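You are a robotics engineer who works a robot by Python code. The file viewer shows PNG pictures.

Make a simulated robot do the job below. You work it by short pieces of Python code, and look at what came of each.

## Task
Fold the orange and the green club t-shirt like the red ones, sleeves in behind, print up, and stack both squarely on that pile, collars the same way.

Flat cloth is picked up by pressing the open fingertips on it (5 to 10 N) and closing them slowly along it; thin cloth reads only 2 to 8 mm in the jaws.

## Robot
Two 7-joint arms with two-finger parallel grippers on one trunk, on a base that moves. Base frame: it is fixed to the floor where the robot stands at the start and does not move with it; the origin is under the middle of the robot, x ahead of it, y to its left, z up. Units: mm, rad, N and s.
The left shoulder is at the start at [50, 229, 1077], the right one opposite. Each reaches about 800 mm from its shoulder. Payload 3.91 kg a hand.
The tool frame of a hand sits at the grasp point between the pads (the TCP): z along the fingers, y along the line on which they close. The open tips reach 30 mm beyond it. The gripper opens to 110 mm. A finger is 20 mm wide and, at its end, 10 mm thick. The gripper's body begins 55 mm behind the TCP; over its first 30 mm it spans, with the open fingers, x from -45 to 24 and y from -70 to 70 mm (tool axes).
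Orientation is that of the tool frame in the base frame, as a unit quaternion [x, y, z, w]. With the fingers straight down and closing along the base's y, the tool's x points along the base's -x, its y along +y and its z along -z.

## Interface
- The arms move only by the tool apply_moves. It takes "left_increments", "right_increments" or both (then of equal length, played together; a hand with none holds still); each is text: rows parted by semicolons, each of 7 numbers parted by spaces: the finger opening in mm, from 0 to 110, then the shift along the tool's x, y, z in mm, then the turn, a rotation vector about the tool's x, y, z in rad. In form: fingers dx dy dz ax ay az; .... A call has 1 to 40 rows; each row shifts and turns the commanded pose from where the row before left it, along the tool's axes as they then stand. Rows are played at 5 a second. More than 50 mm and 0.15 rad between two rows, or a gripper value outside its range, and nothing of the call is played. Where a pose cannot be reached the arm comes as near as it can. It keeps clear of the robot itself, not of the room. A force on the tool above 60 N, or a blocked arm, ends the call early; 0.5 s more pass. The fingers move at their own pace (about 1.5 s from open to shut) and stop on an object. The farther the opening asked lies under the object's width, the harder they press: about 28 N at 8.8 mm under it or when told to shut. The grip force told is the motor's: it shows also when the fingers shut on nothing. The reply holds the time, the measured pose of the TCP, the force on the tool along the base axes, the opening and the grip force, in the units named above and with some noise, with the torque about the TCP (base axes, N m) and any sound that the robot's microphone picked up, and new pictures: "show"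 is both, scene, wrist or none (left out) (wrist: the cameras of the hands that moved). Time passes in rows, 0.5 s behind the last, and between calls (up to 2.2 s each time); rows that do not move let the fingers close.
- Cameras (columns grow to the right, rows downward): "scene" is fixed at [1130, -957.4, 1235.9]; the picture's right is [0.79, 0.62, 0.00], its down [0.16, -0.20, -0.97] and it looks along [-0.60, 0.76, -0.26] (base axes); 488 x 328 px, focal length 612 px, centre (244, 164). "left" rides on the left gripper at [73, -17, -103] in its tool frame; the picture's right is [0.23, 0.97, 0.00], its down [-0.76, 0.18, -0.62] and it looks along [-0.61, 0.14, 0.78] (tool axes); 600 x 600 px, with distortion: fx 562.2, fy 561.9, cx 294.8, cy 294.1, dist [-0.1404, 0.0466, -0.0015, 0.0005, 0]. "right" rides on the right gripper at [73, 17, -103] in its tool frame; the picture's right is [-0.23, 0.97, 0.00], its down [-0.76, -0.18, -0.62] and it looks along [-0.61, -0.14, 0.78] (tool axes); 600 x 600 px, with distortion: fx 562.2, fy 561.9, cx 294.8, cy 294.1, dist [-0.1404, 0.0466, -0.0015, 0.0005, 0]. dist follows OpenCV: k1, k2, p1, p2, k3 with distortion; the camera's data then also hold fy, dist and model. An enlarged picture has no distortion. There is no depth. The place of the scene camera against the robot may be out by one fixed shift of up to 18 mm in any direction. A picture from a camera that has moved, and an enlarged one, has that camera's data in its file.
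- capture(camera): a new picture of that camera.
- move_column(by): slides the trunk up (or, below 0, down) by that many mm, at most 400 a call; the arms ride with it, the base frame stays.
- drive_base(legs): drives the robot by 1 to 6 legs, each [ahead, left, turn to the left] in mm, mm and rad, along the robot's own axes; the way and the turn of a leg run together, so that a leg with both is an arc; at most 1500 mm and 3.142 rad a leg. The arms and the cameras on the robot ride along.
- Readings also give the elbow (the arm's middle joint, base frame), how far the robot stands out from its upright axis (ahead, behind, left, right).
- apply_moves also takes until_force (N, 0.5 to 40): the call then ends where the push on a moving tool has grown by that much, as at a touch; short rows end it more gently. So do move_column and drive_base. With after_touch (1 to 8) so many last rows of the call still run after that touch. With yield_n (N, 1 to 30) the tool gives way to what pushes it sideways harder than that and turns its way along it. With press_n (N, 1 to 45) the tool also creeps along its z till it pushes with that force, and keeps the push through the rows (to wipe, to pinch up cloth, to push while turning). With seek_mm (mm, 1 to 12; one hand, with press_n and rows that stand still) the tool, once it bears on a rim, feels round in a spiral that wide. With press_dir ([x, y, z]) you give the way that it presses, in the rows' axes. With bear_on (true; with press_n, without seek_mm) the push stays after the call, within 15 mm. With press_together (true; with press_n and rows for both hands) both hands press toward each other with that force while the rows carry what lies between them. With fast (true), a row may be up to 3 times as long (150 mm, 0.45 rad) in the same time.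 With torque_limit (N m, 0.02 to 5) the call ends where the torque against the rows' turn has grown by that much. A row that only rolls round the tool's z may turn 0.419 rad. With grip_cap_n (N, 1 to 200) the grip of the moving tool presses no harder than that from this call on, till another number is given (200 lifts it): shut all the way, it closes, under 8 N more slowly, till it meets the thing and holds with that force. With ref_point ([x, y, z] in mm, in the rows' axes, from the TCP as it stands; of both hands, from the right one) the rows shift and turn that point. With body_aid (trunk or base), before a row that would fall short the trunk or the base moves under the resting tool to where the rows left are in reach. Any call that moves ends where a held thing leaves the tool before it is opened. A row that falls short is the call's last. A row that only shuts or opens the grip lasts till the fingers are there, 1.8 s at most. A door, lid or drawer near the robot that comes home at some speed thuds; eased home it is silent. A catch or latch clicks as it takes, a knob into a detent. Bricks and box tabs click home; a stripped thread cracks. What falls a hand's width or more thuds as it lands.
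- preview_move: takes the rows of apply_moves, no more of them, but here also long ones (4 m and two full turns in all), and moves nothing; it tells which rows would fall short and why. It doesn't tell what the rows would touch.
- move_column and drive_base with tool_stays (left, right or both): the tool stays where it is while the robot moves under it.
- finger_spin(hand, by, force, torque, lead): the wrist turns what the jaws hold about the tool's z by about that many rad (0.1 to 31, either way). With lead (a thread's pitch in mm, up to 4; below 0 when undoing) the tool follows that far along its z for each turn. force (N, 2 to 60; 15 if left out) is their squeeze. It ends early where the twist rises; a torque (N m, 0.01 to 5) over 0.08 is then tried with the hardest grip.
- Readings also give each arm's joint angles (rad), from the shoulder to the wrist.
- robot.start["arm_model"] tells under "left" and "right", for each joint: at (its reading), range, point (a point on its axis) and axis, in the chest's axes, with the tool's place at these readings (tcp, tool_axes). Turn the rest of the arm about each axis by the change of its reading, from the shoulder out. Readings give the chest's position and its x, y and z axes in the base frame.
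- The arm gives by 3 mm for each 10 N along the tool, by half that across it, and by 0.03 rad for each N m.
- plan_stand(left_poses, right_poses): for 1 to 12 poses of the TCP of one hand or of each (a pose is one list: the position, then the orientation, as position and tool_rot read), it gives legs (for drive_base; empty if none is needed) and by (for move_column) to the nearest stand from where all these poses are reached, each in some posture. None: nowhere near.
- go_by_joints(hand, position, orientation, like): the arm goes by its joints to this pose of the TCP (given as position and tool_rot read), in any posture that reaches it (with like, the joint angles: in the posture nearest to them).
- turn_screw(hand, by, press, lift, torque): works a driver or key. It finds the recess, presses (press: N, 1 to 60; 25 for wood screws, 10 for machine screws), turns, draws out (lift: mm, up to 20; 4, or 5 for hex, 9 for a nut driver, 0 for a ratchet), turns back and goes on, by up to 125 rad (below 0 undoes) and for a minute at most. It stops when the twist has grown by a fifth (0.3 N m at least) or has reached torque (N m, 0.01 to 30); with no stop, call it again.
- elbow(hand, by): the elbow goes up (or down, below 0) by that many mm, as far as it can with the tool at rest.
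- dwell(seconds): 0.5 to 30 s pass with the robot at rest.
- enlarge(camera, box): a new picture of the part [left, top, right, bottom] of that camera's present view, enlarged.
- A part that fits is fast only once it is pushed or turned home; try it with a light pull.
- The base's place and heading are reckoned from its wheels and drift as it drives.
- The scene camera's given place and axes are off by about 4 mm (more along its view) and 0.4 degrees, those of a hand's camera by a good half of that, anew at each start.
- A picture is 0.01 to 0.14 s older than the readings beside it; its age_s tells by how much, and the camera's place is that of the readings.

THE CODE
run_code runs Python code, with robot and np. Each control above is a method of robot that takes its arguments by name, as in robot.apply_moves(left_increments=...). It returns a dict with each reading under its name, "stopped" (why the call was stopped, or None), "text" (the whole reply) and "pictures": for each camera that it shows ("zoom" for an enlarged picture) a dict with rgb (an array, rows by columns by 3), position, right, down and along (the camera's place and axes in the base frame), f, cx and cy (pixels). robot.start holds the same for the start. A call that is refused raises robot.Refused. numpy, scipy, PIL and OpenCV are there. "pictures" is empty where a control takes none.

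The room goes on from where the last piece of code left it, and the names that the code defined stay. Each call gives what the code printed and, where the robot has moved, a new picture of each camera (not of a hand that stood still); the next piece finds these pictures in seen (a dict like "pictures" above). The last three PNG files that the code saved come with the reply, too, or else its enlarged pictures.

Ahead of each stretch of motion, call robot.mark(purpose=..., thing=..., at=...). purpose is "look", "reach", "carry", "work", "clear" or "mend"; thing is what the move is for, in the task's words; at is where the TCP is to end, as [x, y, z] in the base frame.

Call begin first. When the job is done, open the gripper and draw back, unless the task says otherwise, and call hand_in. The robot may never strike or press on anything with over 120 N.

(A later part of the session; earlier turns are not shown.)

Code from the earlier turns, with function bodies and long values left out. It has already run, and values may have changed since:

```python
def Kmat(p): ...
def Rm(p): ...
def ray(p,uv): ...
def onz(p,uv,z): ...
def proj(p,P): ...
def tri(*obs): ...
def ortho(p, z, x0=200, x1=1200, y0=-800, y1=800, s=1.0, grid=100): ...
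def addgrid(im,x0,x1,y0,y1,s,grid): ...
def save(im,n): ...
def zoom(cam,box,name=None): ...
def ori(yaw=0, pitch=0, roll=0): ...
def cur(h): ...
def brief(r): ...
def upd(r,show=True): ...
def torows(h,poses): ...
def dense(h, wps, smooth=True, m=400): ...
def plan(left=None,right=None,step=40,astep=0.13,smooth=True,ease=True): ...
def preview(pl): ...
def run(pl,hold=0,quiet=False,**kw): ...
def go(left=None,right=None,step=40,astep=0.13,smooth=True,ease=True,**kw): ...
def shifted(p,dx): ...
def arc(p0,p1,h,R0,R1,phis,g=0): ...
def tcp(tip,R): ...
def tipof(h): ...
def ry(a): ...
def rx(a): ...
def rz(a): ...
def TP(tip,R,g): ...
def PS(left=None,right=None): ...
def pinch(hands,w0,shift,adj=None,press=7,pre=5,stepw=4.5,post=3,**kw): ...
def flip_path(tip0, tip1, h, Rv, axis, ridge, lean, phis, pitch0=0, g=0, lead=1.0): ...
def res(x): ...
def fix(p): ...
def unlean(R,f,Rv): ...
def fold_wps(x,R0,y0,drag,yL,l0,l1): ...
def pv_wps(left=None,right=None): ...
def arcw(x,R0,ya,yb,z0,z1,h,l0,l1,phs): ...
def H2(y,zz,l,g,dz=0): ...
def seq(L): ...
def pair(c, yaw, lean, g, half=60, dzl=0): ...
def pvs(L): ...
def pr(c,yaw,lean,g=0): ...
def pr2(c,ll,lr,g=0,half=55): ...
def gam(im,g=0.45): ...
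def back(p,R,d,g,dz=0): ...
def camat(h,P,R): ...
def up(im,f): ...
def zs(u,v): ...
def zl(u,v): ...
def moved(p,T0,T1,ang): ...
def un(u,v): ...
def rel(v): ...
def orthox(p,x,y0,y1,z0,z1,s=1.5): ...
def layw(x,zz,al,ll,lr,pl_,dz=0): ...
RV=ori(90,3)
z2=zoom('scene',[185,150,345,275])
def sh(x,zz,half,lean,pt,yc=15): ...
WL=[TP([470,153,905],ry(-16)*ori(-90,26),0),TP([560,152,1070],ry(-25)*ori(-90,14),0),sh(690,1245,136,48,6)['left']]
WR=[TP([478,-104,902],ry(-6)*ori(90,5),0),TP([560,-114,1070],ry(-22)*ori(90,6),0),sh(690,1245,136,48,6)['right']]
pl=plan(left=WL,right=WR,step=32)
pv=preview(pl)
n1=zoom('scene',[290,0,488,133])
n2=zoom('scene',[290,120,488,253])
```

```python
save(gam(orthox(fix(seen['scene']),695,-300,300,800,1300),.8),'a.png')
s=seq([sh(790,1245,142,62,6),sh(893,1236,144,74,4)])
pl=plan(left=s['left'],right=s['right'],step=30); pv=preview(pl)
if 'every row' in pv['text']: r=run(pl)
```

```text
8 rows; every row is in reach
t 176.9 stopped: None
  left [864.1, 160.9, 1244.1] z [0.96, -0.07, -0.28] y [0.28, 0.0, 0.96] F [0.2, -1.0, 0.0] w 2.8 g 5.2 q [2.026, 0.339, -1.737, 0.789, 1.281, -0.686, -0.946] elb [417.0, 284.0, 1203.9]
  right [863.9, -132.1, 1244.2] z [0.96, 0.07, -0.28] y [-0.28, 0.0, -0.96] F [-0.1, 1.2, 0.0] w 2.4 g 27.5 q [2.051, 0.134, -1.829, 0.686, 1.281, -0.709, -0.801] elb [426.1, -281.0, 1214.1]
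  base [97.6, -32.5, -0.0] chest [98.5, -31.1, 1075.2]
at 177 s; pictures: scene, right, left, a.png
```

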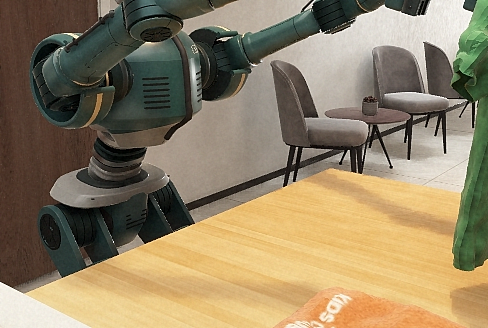

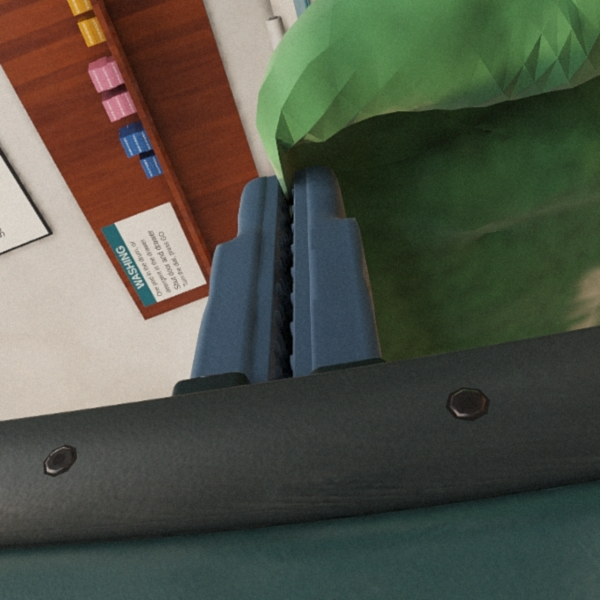

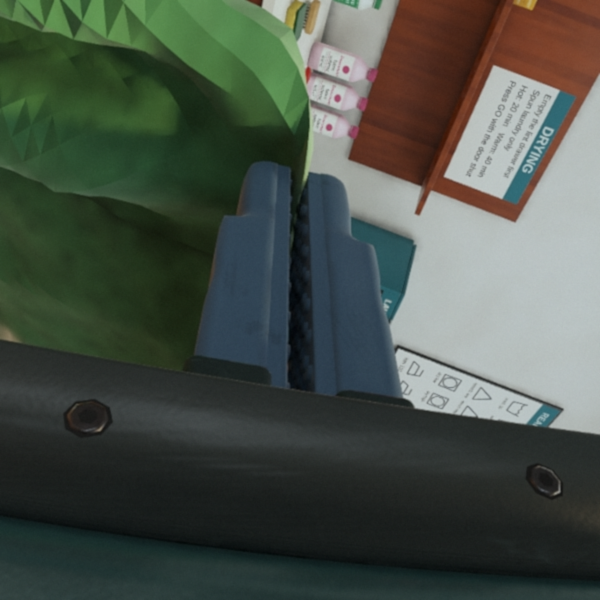

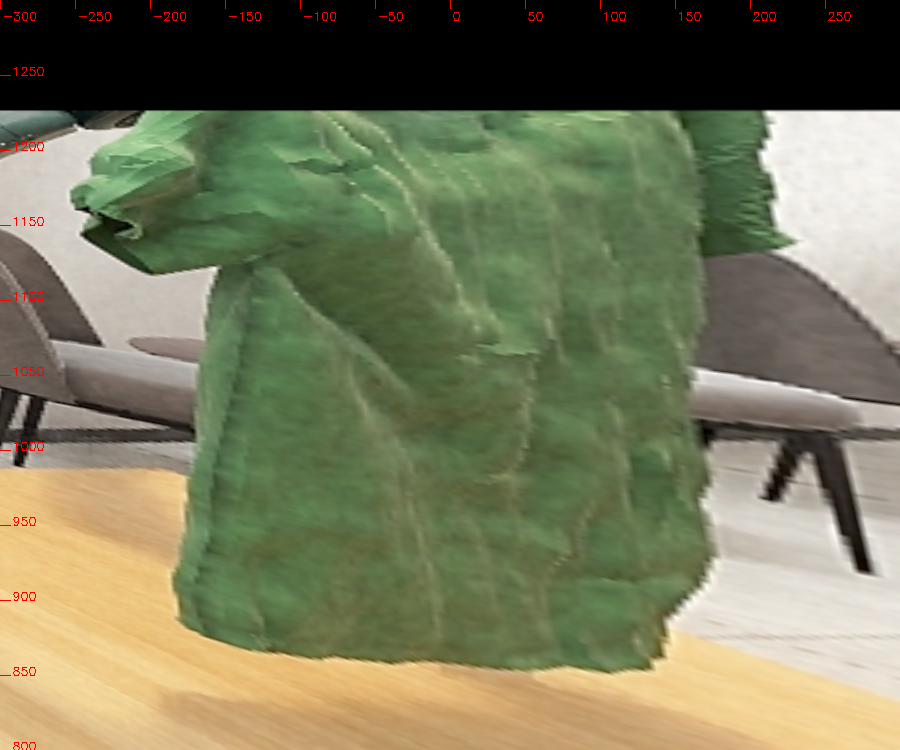

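```python
s=seq([sh(886,1186,143.5,73,4),sh(822,1126,143.5,66,5),sh(745,1055,143.5,58,7),sh(668,988,143.5,52,10),sh(592,926,143.5,46,15),sh(525,872,143.5,40,21),sh(482,838,143.5,37,25),sh(466,822,143.5,36,26)])
pl=plan(left=s['left'],right=s['right'],step=30,astep=0.11); pv=preview(pl)
if 'every row' in pv['text']: r=run(pl)
z=zoom('scene',[200,130,488,328],'a.png')
save(ortho(fix(z),806,340,950,-350,330,1.6,50),'b.png')
```

```text
21 rows; right hand would fall short: row 21 (row 21: joint 4 at its end (1 is at the shoulder); short by 15.0 mm and 0.017 rad; the last pose is in reach with the trunk moved by 50.0 mm; with body_aid the robot looks for a place from which the rows are in reach)
at 179 s; pictures: scene, a.png, b.png
```

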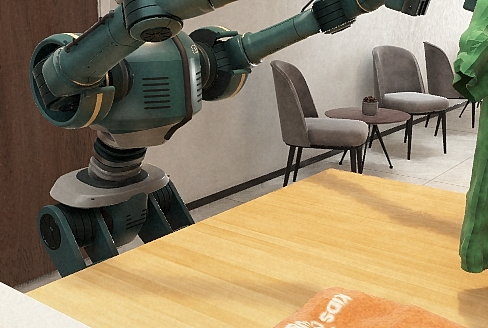

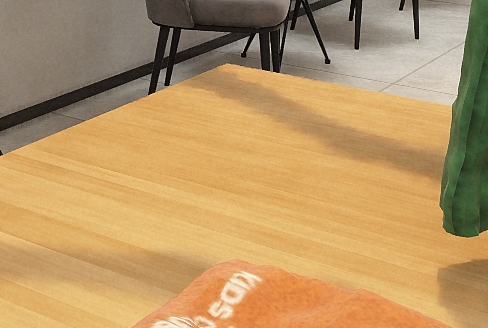

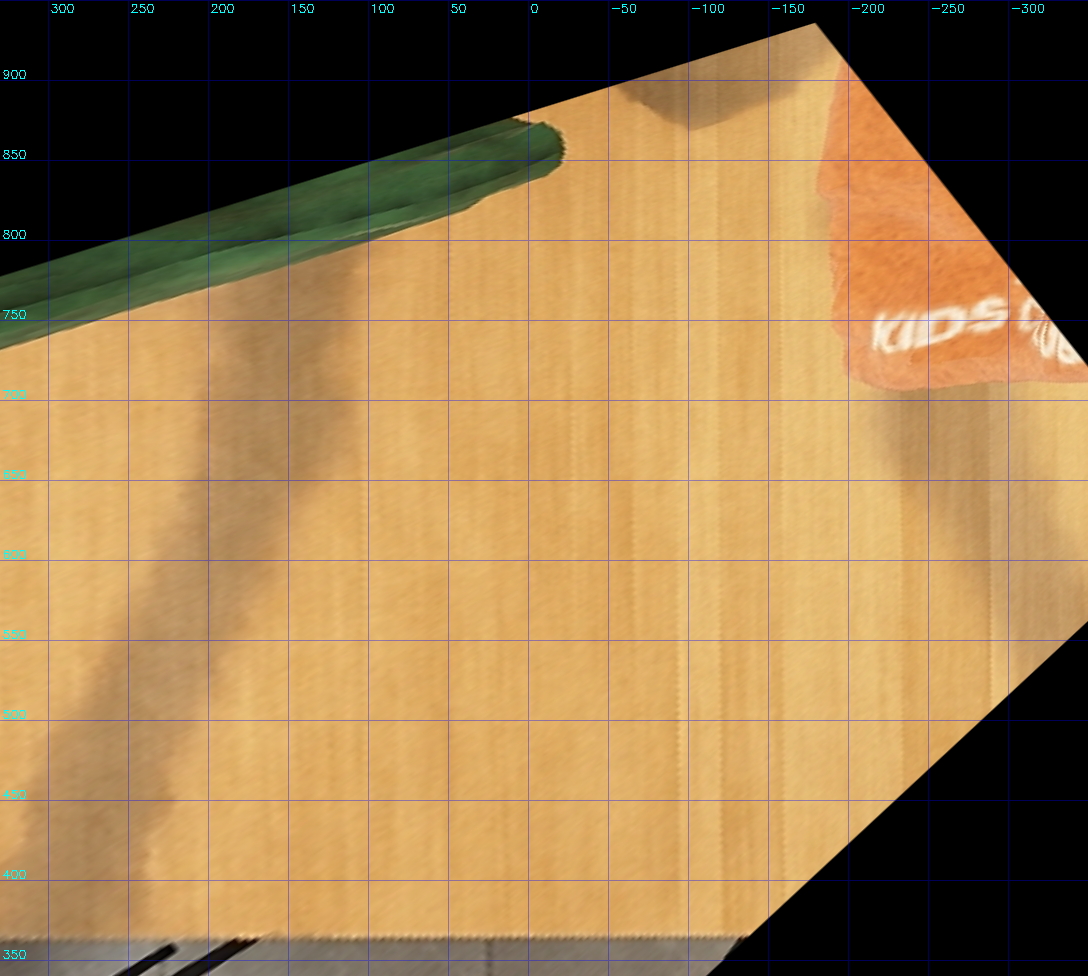

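```python
s=seq([sh(886,1186,143.5,73,4),sh(822,1126,143.5,66,5),sh(745,1055,143.5,58,7),sh(668,988,143.5,50,10),sh(592,926,143.5,42,14),sh(525,872,143.5,34,19),sh(484,838,143.5,29,22),sh(468,821,143.5,27,23)])
pl=plan(left=s['left'],right=s['right'],step=30,astep=0.11); pv=preview(pl)
if 'every row' in pv['text']:
    r=run(pl)
    z=zoom('scene',[200,130,488,328],'a.png')
    save(ortho(fix(z),806,340,950,-350,330,1.6,50),'b.png')
```

```text
21 rows; every row is in reach
t 183.5 stopped: None
  left [456.7, 170.1, 844.6] z [0.42, -0.39, -0.82] y [0.89, 0.0, 0.46] F [0.3, -0.6, 0.0] w 2.8 g 5.4 q [1.787, 1.335, -2.136, 2.447, 1.012, -0.757, -0.372] elb [236.0, 495.9, 1083.0]
  right [454.7, -140.0, 846.7] z [0.42, 0.38, -0.82] y [-0.89, 0.0, -0.45] F [0.2, 0.5, 0.0] w 2.4 g 28.3 q [1.801, 0.906, -2.145, 2.461, 0.773, -0.86, 0.199] elb [352.0, -492.9, 1111.1]
  base [97.6, -32.5, -0.0] chest [98.5, -31.1, 1074.7]
at 184 s; pictures: scene, right, left, a.png, b.png
```

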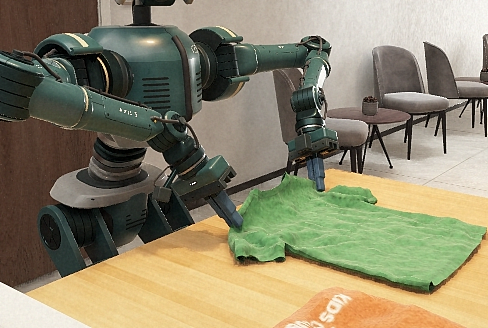

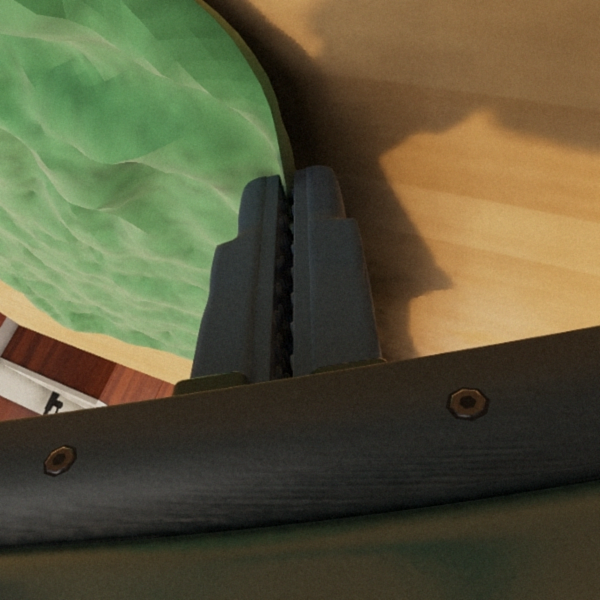

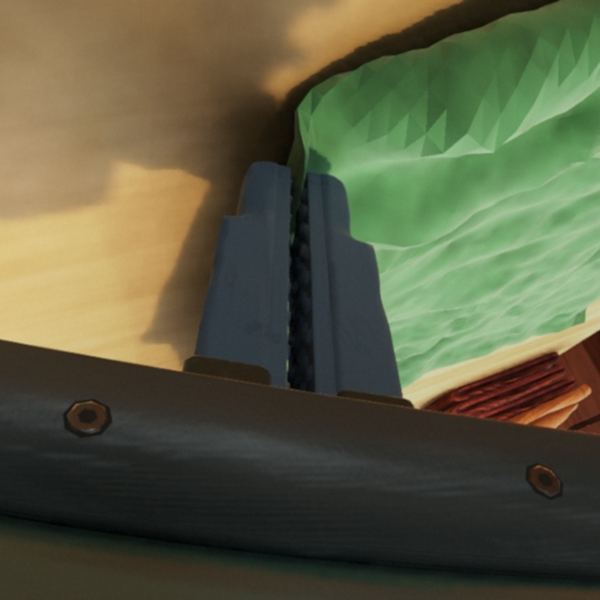

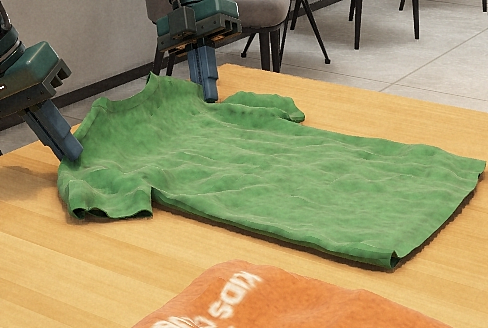

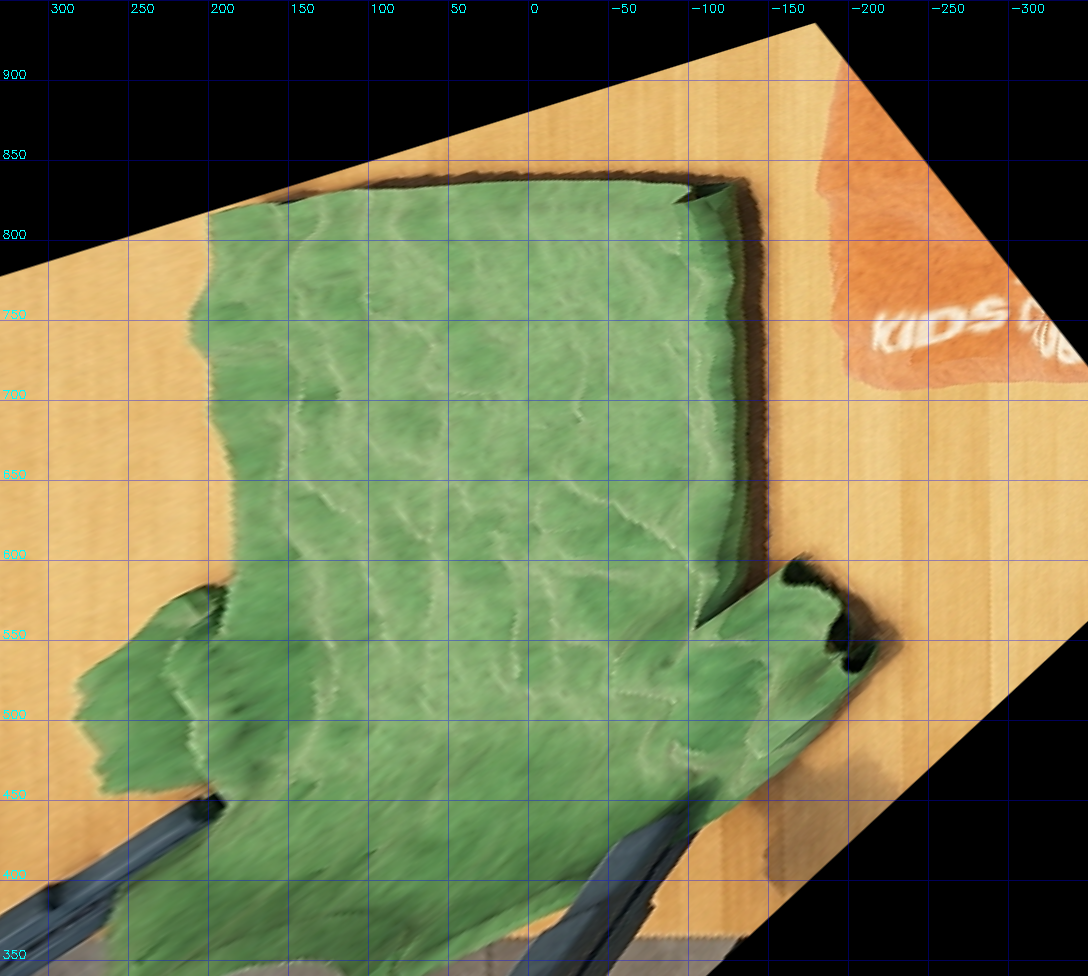

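```python
robot.mark(purpose='clear',thing='the green t-shirt',at=[520,190,1060])
def sh2(x,zz,half,lean,pt,g,yc=15): return {'left':TP([x,yc+half,zz],ry(-lean)*ori(-90,pt),g),'right':TP([x,yc-half,zz],ry(-lean)*ori(90,pt),g)}
pl=seq([sh2(467,821,143.5,26,23,14),sh2(465,822,144,25,23,28),sh2(462,823,146,23,23,30),sh2(456,830,152,20,23,30),sh2(450,845,160,17,22,32),sh2(448,868,168,14,20,36)])
pv=preview(pl)
if 'every row' in pv['text']:
    r=run(pl,quiet=True)
    s=seq([sh2(470,940,180,6,10,70),sh2(530,1060,160,0,-8,110)])
    pl=plan(left=s['left'],right=s['right'],step=35); pv=preview(pl)
    if 'every row' in pv['text']: r=run(pl)
z=zoom('scene',[200,130,488,328],'a.png')
save(ortho(fix(z),806,340,950,-350,330,1.6,50),'b.png')
```

```text
6 rows; every row is in reach
8 rows; every row is in reach
t 188.1 stopped: None
  left [531.2, 170.3, 1089.9] z [-0.0, 0.14, -0.99] y [1.0, -0.0, -0.0] F [-0.1, 0.1, -0.1] w 109.9 g 0.1 q [2.295, 0.66, -1.895, 1.674, 2.056, -1.78, -0.642] elb [343.0, 374.1, 1240.0]
  right [530.3, -140.6, 1088.8] z [-0.0, -0.14, -0.99] y [-1.0, 0.0, 0.0] F [0.0, -0.3, -0.1] w 109.7 g 0.0 q [2.33, 0.412, -1.943, 1.59, 2.187, -1.672, -0.531] elb [366.0, -365.9, 1270.0]
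  base [97.6, -32.5, -0.0] chest [98.4, -31.1, 1074.4]
at 188 s; pictures: scene, right, left, a.png, b.png
```

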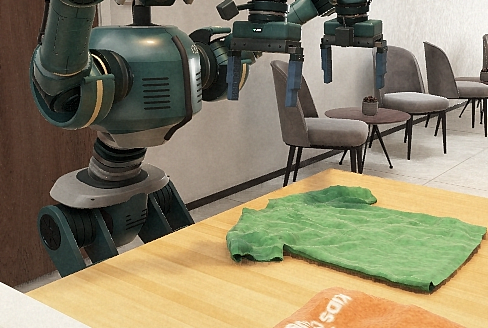

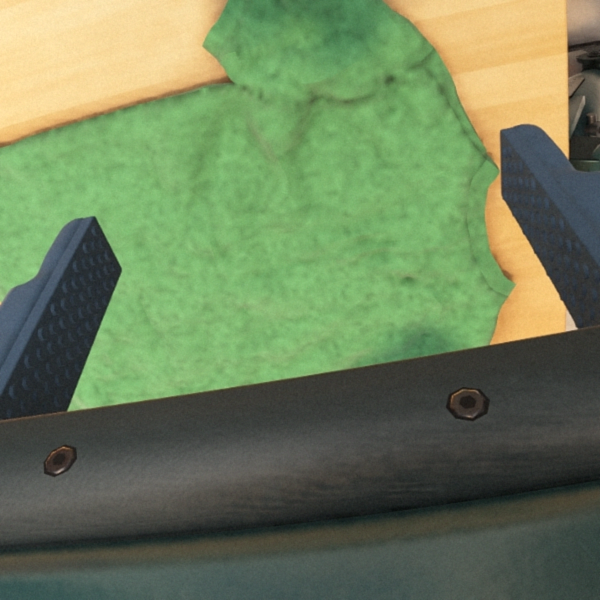

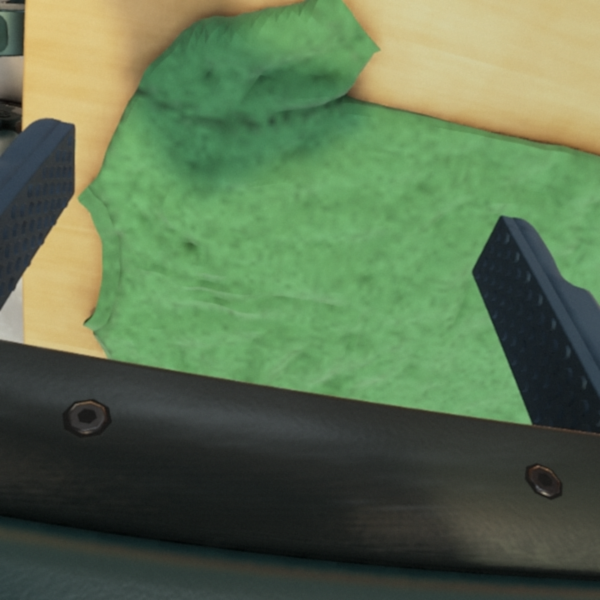

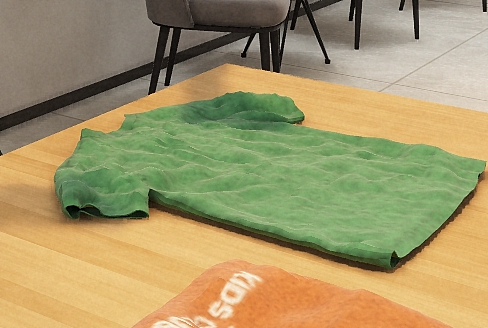

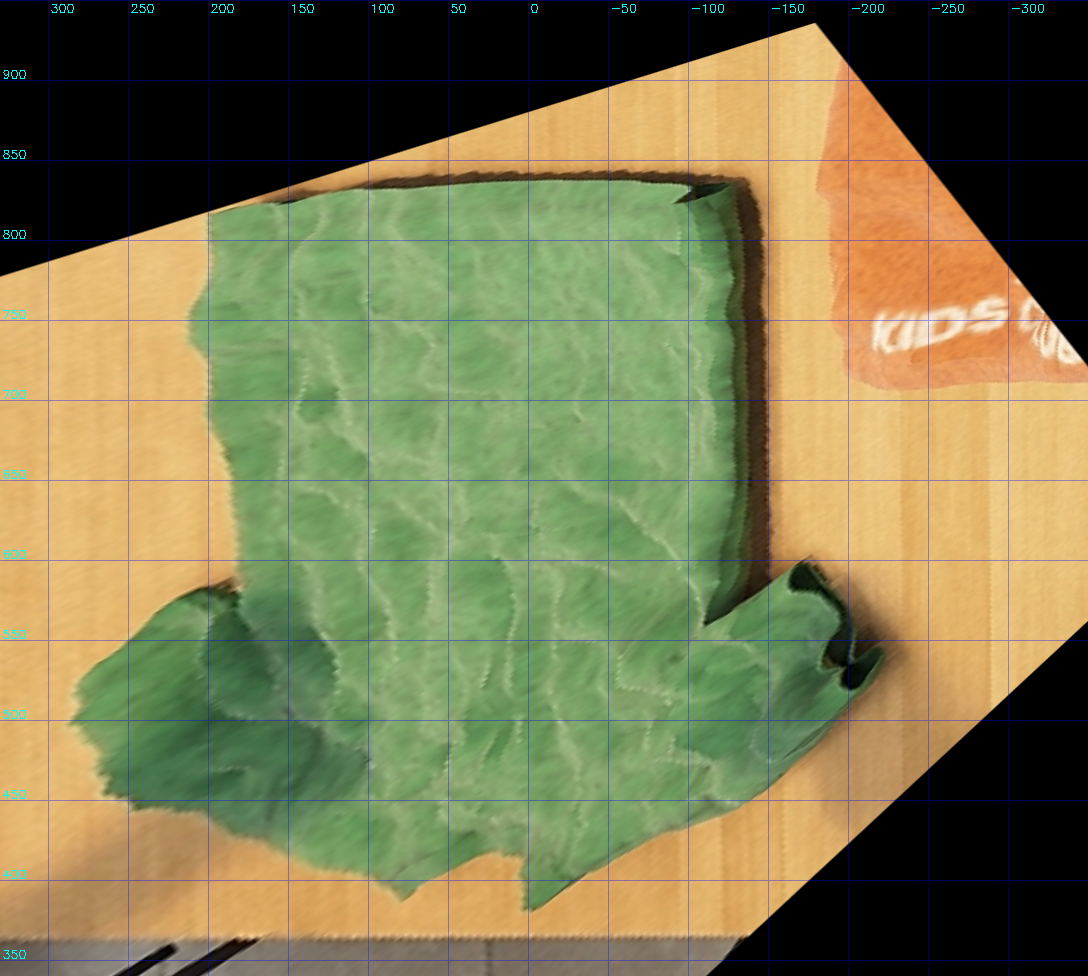

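```python
V18=dict(seen)
save(np.hstack([ortho(V18['left'],808,340,900,-100,300,1.8,50),ortho(V18['right'],808,340,900,-260,140,1.8,50)]),'a.png')
print('collar L',tri((V18['left'],(79,198)),(V18['right'],(515,286))),'collar R',tri((V18['left'],(84,324)),(V18['right'],(499,172))))
for nm,p,uv in[('L armpit',V18['left'],(346,97)),('L side',V18['left'],(595,153)),('L cuff low',V18['left'],(380,49)),('L shoulder',V18['left'],(136,93)),('R armpit',V18['right'],(233,83)),('R side',V18['right'],(3,148)),('R cuff low',V18['right'],(203,45)),('R shoulder',V18['right'],(436,52))]:
    print(nm,onz(p,uv,806))
```

```text
collar L (array([402.1,  53.7, 812.9]), [0.4, 0.4]) collar R (array([413.5, -49.7, 825. ]), [0.4, 0.4])
L armpit [577.4 163.8 806. ]
L side [772.6 169.9 806. ]
L cuff low [591.3 199.9 806. ]
L shoulder [435.5 136.2 806. ]
R armpit [ 581.  -143.9  806. ]
R side [ 762.9 -141.3  806. ]
R cuff low [ 593.9 -172.6  806. ]
R shoulder [ 443.9 -134.5  806. ]
at 188 s; pictures: a.png
```

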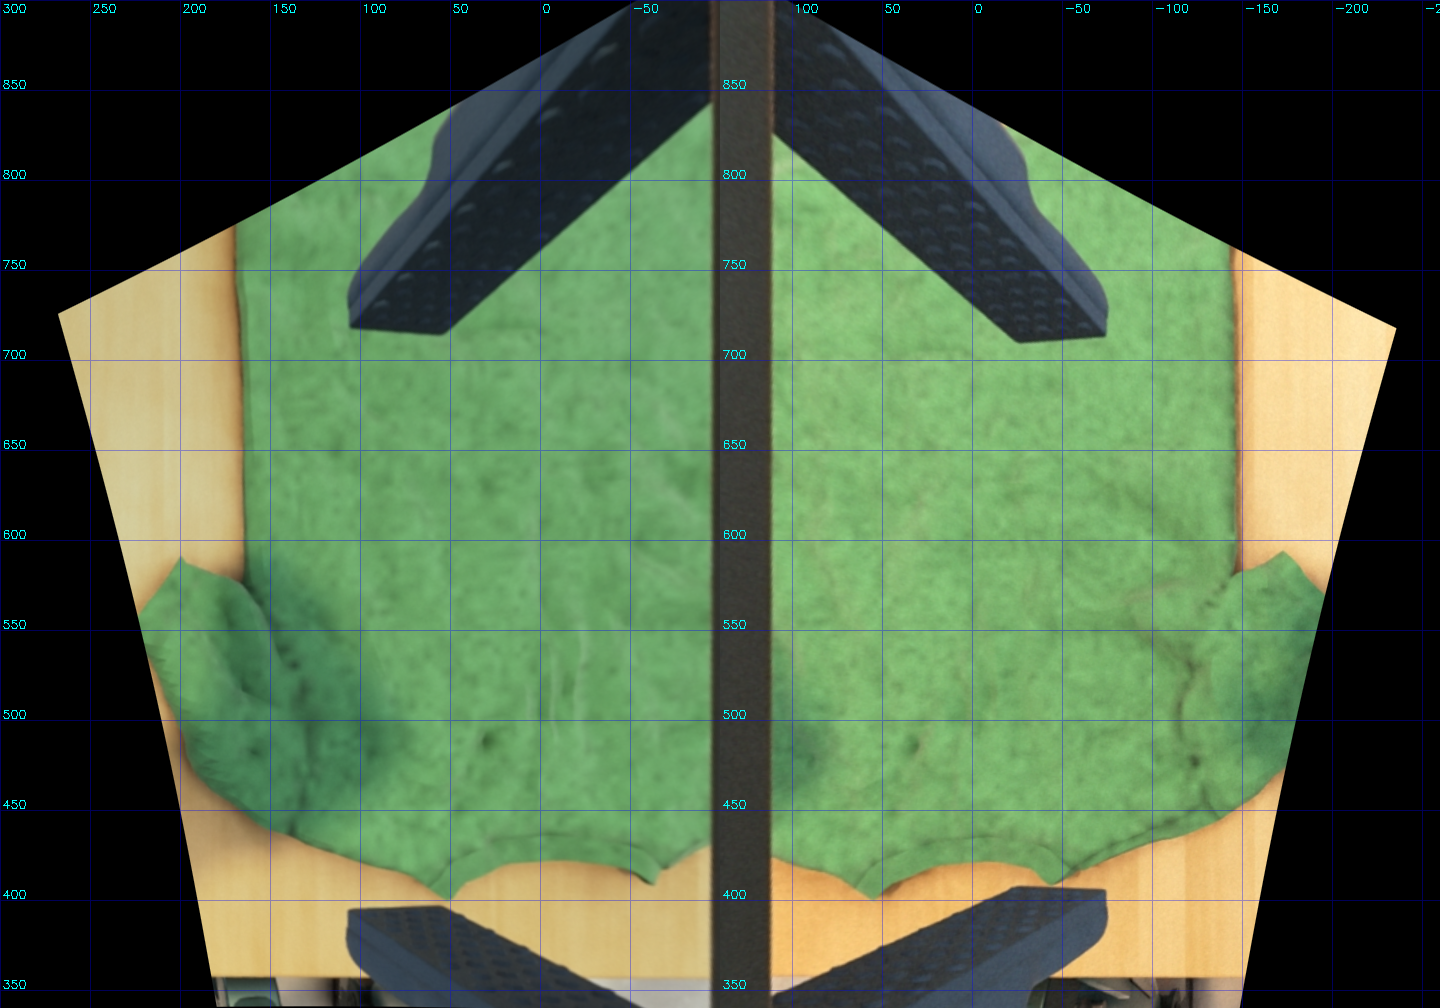

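```python
robot.mark(purpose='reach',thing='the green t-shirt, left sleeve and hem corner',at=[530,205,900])
r=upd(robot.drive_base(legs=[[138,42,0]]))
```

```text
t 189.7 stopped: None
  left [670.5, 212.6, 1089.7] z [-0.0, 0.14, -0.99] y [1.0, -0.0, -0.0] F [0.3, 0.1, -0.1] w 109.9 g 0.0 q [2.295, 0.661, -1.895, 1.676, 2.056, -1.778, -0.642] elb [482.0, 417.0, 1240.1]
  right [669.3, -98.4, 1088.4] z [-0.0, -0.14, -0.99] y [-1.0, 0.0, 0.0] F [0.1, -0.3, 0.1] w 109.7 g 0.2 q [2.33, 0.414, -1.943, 1.592, 2.187, -1.67, -0.531] elb [504.9, -323.9, 1269.9]
  base [235.9, 12.1, 0.004] chest [237.6, 11.9, 1074.5]
at 190 s; pictures: scene, right, left
```

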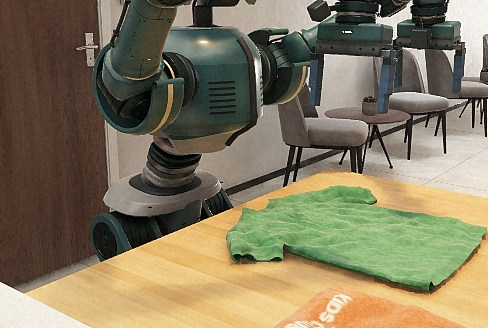

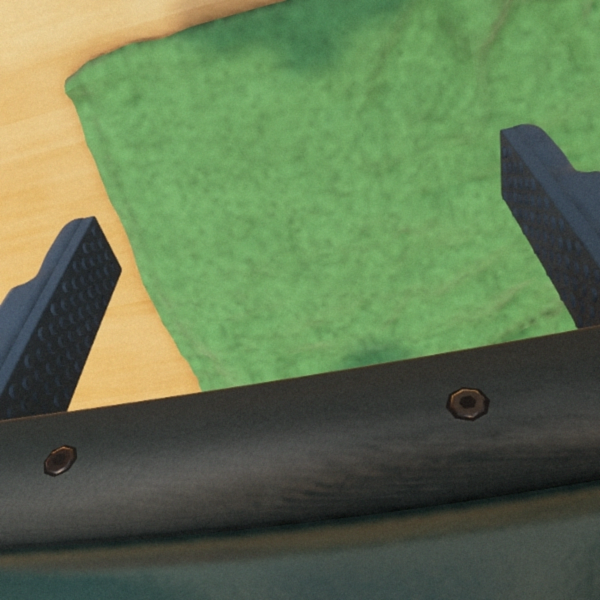

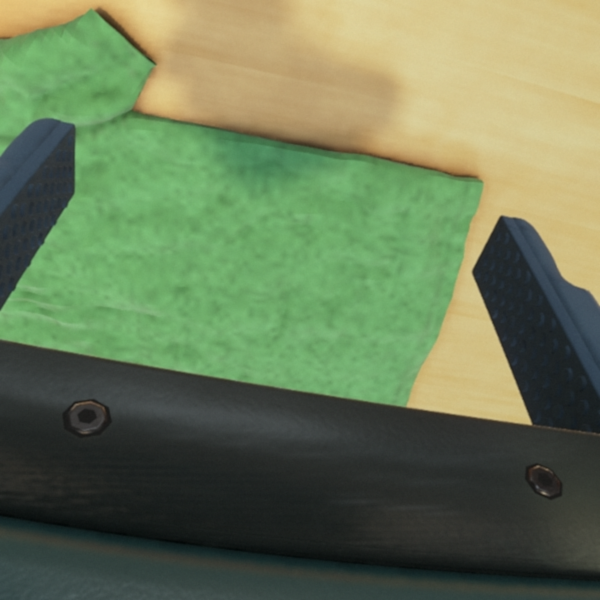

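```python
V19=dict(seen)
print('L hem',onz(V19['left'],(483,182),808),'R hem',onz(V19['right'],(66,85),812),'mid hem',onz(V19['left'],(408,405),805),onz(V19['right'],(203,388),805))
print('cuff low',tri((V19['left'],(156,65)),(V18['left'],(380,49))),'cuff top',onz(V19['left'],(93,9),812))
save(ortho(V19['left'],812,440,900,60,300,2,50),'a.png')
HS=ori(180,0); HH=ori(180,-36)
def side_paths(sg,ps,ph_,ys,yh,zs_,zh,ls=35,lh=32,hs=None,hh=None):
    # sg=+1: left flap (moves to -y). ps, ph_: start tips; ys, yh: landing y
    ph=np.r_[5,12:169:12,176,180]
    ax=[sg,0,0]
    a=flip_path(ps,[ps[0],ys,zs_],hs or 0.78*abs(ps[1]-ys)/2,HS,ax,ax,ls,ph)
    b=flip_path(ph_,[ph_[0],yh,zh],hh or 0.8*abs(ph_[1]-yh)/2,HH,ax,ax,lh,ph)
    return a,b
a,b=side_paths(1,[535,190,806],[820,136,806],12,68,828,820)
print(a[-1][1].as_matrix()[:,2],b[-1][1].as_matrix()[:,2])
appL=[TP([590,215,980],ori(-135,0),60),TP([535,205,870],HS,36),TP([535,205,806],HS,36)]
appR=[TP([760,30,980],ori(135,-20),60),TP([820,150,870],HH,36),TP([820,150,806],HH,36)]
pv_wps(appL+a,appR+b)
```

```text
L hem [833.6 170.1 808. ] R hem [ 832.3 -129.5  812. ] mid hem [850. -53. 805.] [823.3 152.3 805. ]
cuff low (array([588.7, 201.5, 818.6]), [0.7, 0.7]) cuff top [543. 228. 812.]
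[-0.   0.6 -0.8] [ 0.6  0.4 -0.7]
every row is in reach
at 190 s; pictures: scene, a.png
```

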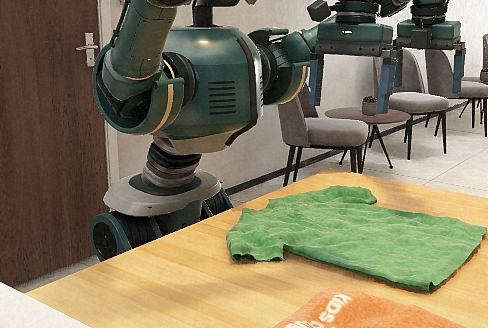

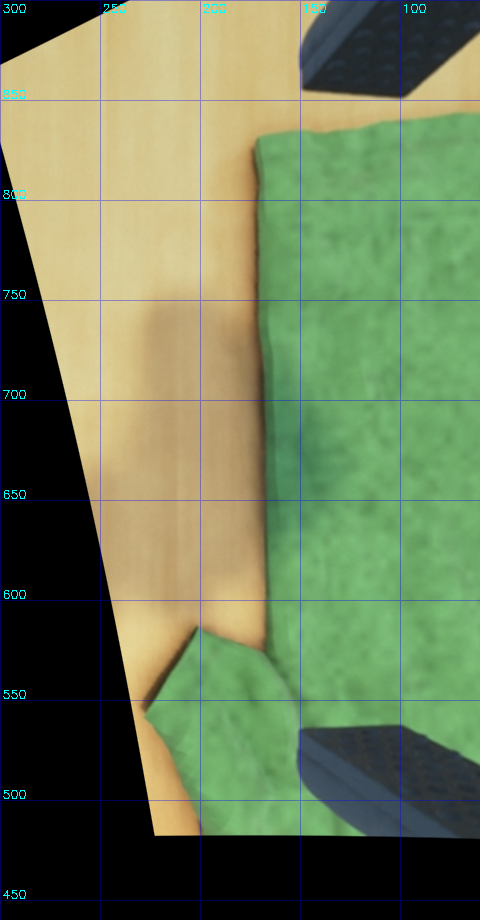

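```python
appL=[TP([590,212,980],ori(-135,0),60),TP([533,198,880],HS,36),TP([532,197,838],HS,36)]
appR=[TP([760,30,980],ori(135,-20),60),TP([815,146,875],HH,32),TP([819,149,830],HH,32)]
pl=plan(left=appL,right=appR,step=35); pv=preview(pl)
if 'every row' in pv['text']: r=run(pl)
z=zoom('scene',[300,150,488,276],'a.png')
```

```text
15 rows; every row is in reach
t 193.2 stopped: None
  left [532.2, 197.2, 867.3] z [-0.0, -0.0, -1.0] y [0.0, -1.0, -0.0] F [0.1, 0.2, 0.3] w 37.2 g 0.1 q [1.861, 0.958, -1.96, 2.431, 1.569, -1.347, -1.698] elb [474.0, 485.0, 1124.0]
  right [801.9, 149.4, 854.5] z [0.59, -0.0, -0.81] y [-0.0, -1.0, 0.0] F [0.0, -0.4, 0.2] w 33.0 g 0.0 q [1.712, -0.288, -2.046, 1.049, 1.286, -1.084, -1.616] elb [579.1, -111.0, 1108.0]
  base [240.2, 10.9, 0.002] chest [237.8, 11.9, 1075.4]
at 193 s; pictures: scene, right, left, a.png
```

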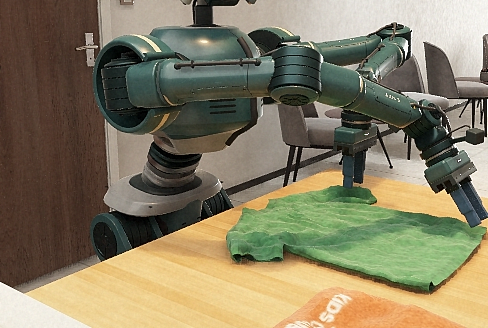

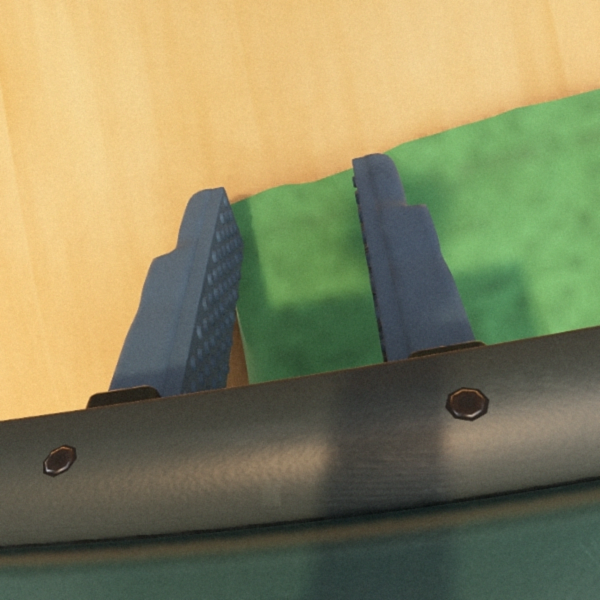

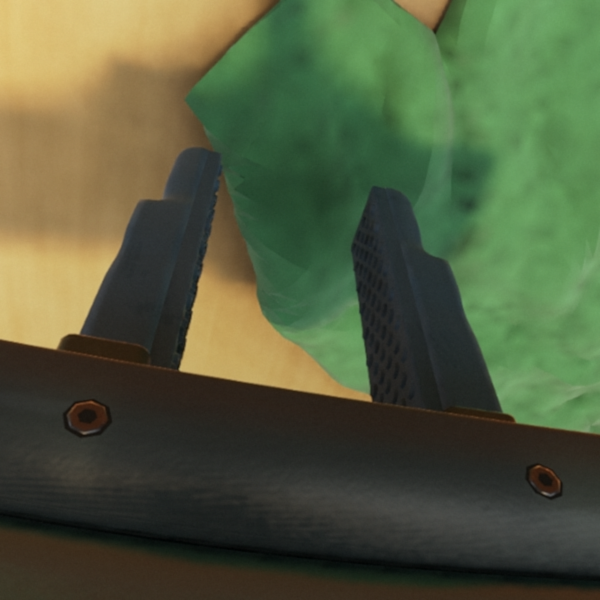

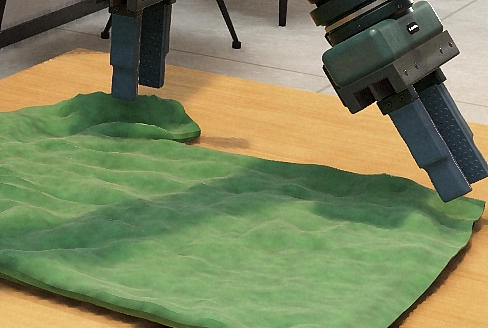

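```python
print('R: corner',onz(seen['right'],(231,203),810),'side',onz(seen['right'],(245,370),810),'hem',onz(seen['right'],(345,170),806))
print('L: cuff top',onz(seen['left'],(186,99),812),'edge',onz(seen['left'],(222,170),815),onz(seen['left'],(250,260),818))
print(tipof('left'),tipof('right'))
```

```text
R: corner [826.  170.5 810. ] side [774.1 176.1 810. ] hem [829.3 134.2 806. ]
L: cuff top [544.8 232.2 812. ] edge [526.4 218.4 815. ] [497.8 204.2 818. ]
[532.1 197.2 837.3] [819.5 149.3 830.2]
at 193 s; pictures: none, as the robot has not moved
```

```python
go(left=[TP([534,197,816],HS,36)],right=[TP([815,148,820],HH,32)],step=12,quiet=True)
def pinch2(spec,press=8,pre=5,n=8,post=2):
    pl={}
    for h,(w0,shift,adj) in spec.items():
        p,R=cur(h); p=p+np.array(adj,float)
        v=[(p,R,w0)]*pre+[(p+np.array(shift,float)*i/n,R,w0*(1-i/n)) for i in range(1,n+1)]
        pl[h]=v+[v[-1]]*post
    return run(pl,press_n=press)
r=pinch2({'left':(36,[0,-12,0],[0,0,-3]),'right':(32,[0,-10,0],[0,0,-3])})
print(tipof('left'),tipof('right'))
```

```text
t 197.4 stopped: None
  left [534.1, 185.1, 837.0] z [0.01, -0.0, -1.0] y [-0.01, -1.0, 0.0] F [0.3, 2.3, 7.9] w 4.3 g 28.0 q [1.768, 0.895, -1.99, 2.405, 1.45, -1.299, -1.648] elb [492.1, 471.9, 1108.1]
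  right [806.7, 140.7, 832.0] z [0.6, 0.0, -0.8] y [0.0, -1.0, -0.0] F [-0.6, 2.1, 9.1] w 4.7 g 5.4 q [1.667, -0.269, -2.072, 1.052, 1.234, -1.044, -1.595] elb [581.9, -116.9, 1094.0]
  base [240.2, 10.9, 0.004] chest [237.0, 11.9, 1075.3]
[534.3 185.  807. ] [824.6 140.8 807.9]
at 197 s; pictures: scene, right, left
```

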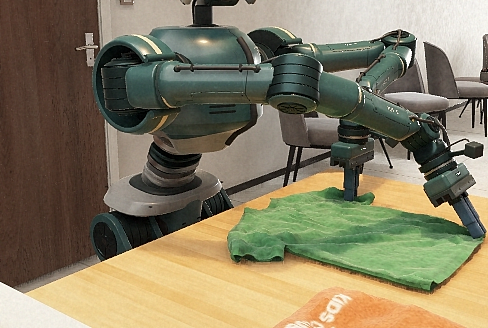

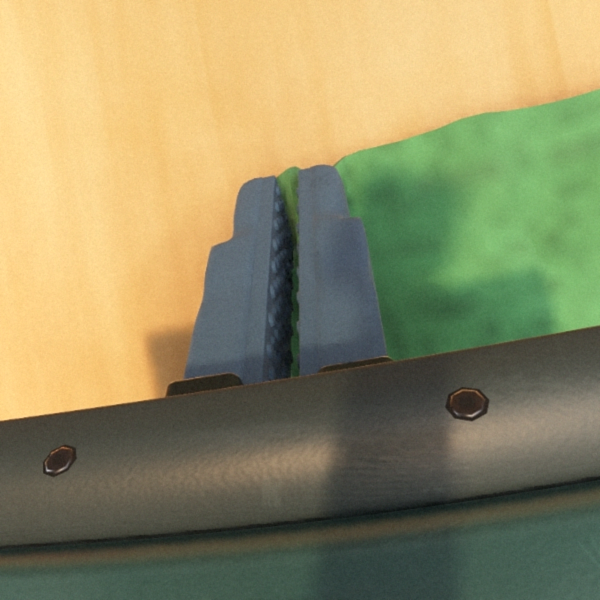

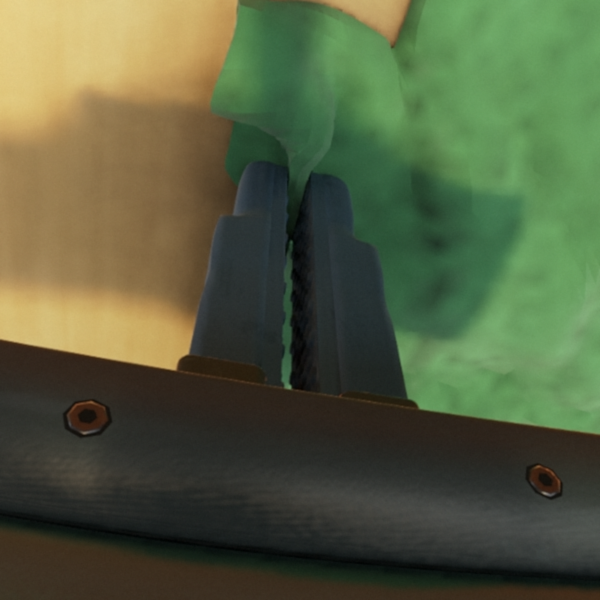

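```python
robot.mark(purpose='work',thing='fold the left side of the green t-shirt in',at=[534,-2,852])
a,b=side_paths(1,tipof('left'),tipof('right'),14,72,828,822,ls=38,lh=36,hs=68,hh=26)
pv=preview({'left':a,'right':b})
if 'every row' in pv['text']: r=run({'left':a,'right':b})
z=zoom('scene',[215,140,488,323],'a.png')
```

```text
17 rows; every row is in reach
t 201.1 stopped: None
  left [534.8, -4.8, 848.3] z [-0.0, 0.62, -0.79] y [0.0, -0.79, -0.62] F [0.5, 0.1, 0.1] w 4.1 g 27.8 q [1.775, -0.251, -1.967, 1.639, 1.904, -1.766, -1.353] elb [578.9, 146.9, 1126.1]
  right [807.9, 55.7, 837.3] z [0.58, 0.47, -0.66] y [-0.0, -0.81, -0.58] F [0.1, -0.3, 0.4] w 4.2 g 4.0 q [1.59, 0.311, -1.95, 1.564, 0.789, -0.59, -1.14] elb [590.1, -293.0, 1072.1]
  base [240.2, 10.9, 0.002] chest [237.9, 11.9, 1073.6]
at 201 s; pictures: scene, right, left, a.png
```

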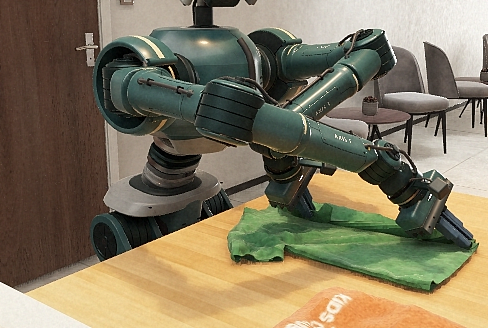

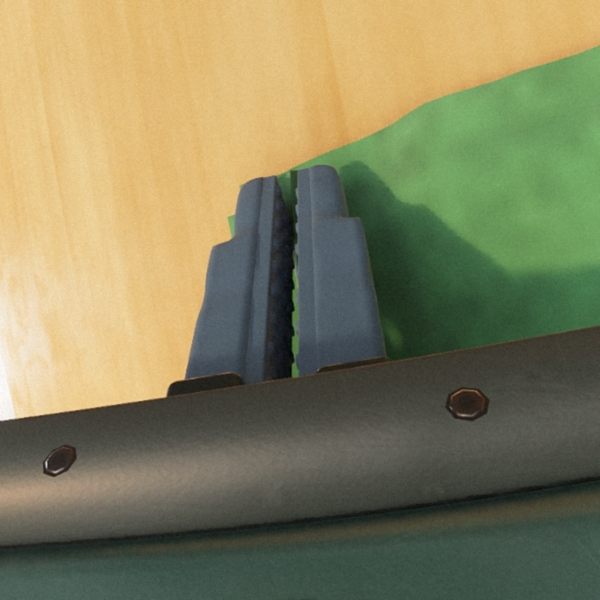

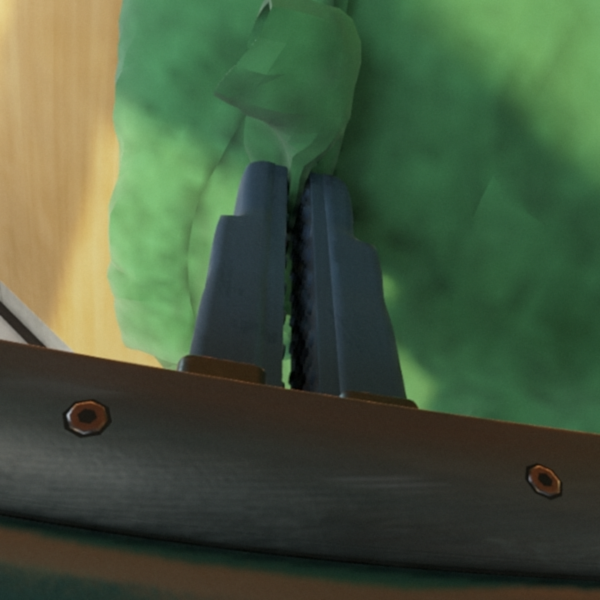

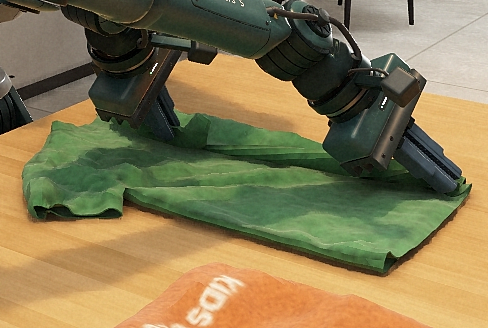

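```python
for zz in(812,820): print(zz,[onz(seen['left'],uv,zz) for uv in[(122,10),(115,110),(110,270),(128,345)]],onz(seen['right'],(229,217),zz))
```

```text
812 [array([557.6, 106. , 812. ]), array([521.8, 106.1, 812. ]), array([448. , 104.2, 812. ]), array([412.8,  89.2, 812. ])] [827.8 102.2 812. ]
820 [array([560.7,  96. , 820. ]), array([527.1,  96.1, 820. ]), array([458. ,  94.3, 820. ]), array([425. ,  80.3, 820. ])] [826.4  93.1 820. ]
at 201 s; pictures: none, as the robot has not moved
```

```python
robot.mark(purpose='clear',thing='the green t-shirt',at=[570,-20,960])
def sweep(h,R0,dy,lean0,extra=0,sg=1):
    t=tipof(h); out=[]
    for d,dz,f,g in[(extra*.6,1,0,0),(extra,2,0,0),(extra+3,6,.08,14),(extra+6,8,.16,28),(extra+11,7,.26,28),(extra+24,4,.38,28),(extra+38,2,.5,28),(extra+52,3,.6,28),(extra+61,16,.7,28),(extra+66,45,.8,32),(extra+70,80,.9,36)]:
        out.append(TP(t+[0,-sg*d,dz],rx(sg*lean0*(1-f))*R0,g))
    return out
print((rx(38)*HS).as_matrix()[:,2])
pl={'left':sweep('left',HS,0,38,8)[1:],'right':sweep('right',HH,0,36,3)[1:]}
pv=preview(pl)
if 'every row' in pv['text']:
    r=run(pl,quiet=True)
    pl=plan(left=[TP([560,-30,960],ori(180,0),50),TP([600,20,975],ori(180,-10),60)],right=[TP([790,-80,945],ori(180,-28),40),TP([690,-200,965],ori(180,-12),50)],step=35); pv=preview(pl)
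    if 'every row' in pv['text']: r=run(pl)
z=zoom('scene',[215,140,488,323],'a.png')
save(ortho(fix(z),810,340,900,-260,200,2,50),'b.png')
```

```text
[ 0.   0.6 -0.8]
10 rows; every row is in reach
9 rows; every row is in reach
t 207.4 stopped: None
  left [595.0, 20.0, 1004.2] z [0.17, -0.0, -0.99] y [0.01, -1.0, 0.0] F [0.1, 0.0, 0.0] w 59.3 g 0.1 q [1.972, 0.321, -1.573, 1.967, 1.799, -1.552, -1.496] elb [564.0, 320.9, 1192.9]
  right [681.3, -198.9, 992.9] z [0.21, -0.0, -0.98] y [-0.0, -1.0, 0.0] F [0.1, -0.3, 0.1] w 50.9 g 0.0 q [2.227, 0.867, -2.025, 1.984, 1.785, -1.365, -2.105] elb [464.1, -441.0, 1199.1]
  base [240.2, 10.9, 0.002] chest [238.0, 12.1, 1075.1]
at 207 s; pictures: scene, right, left, a.png, b.png
```

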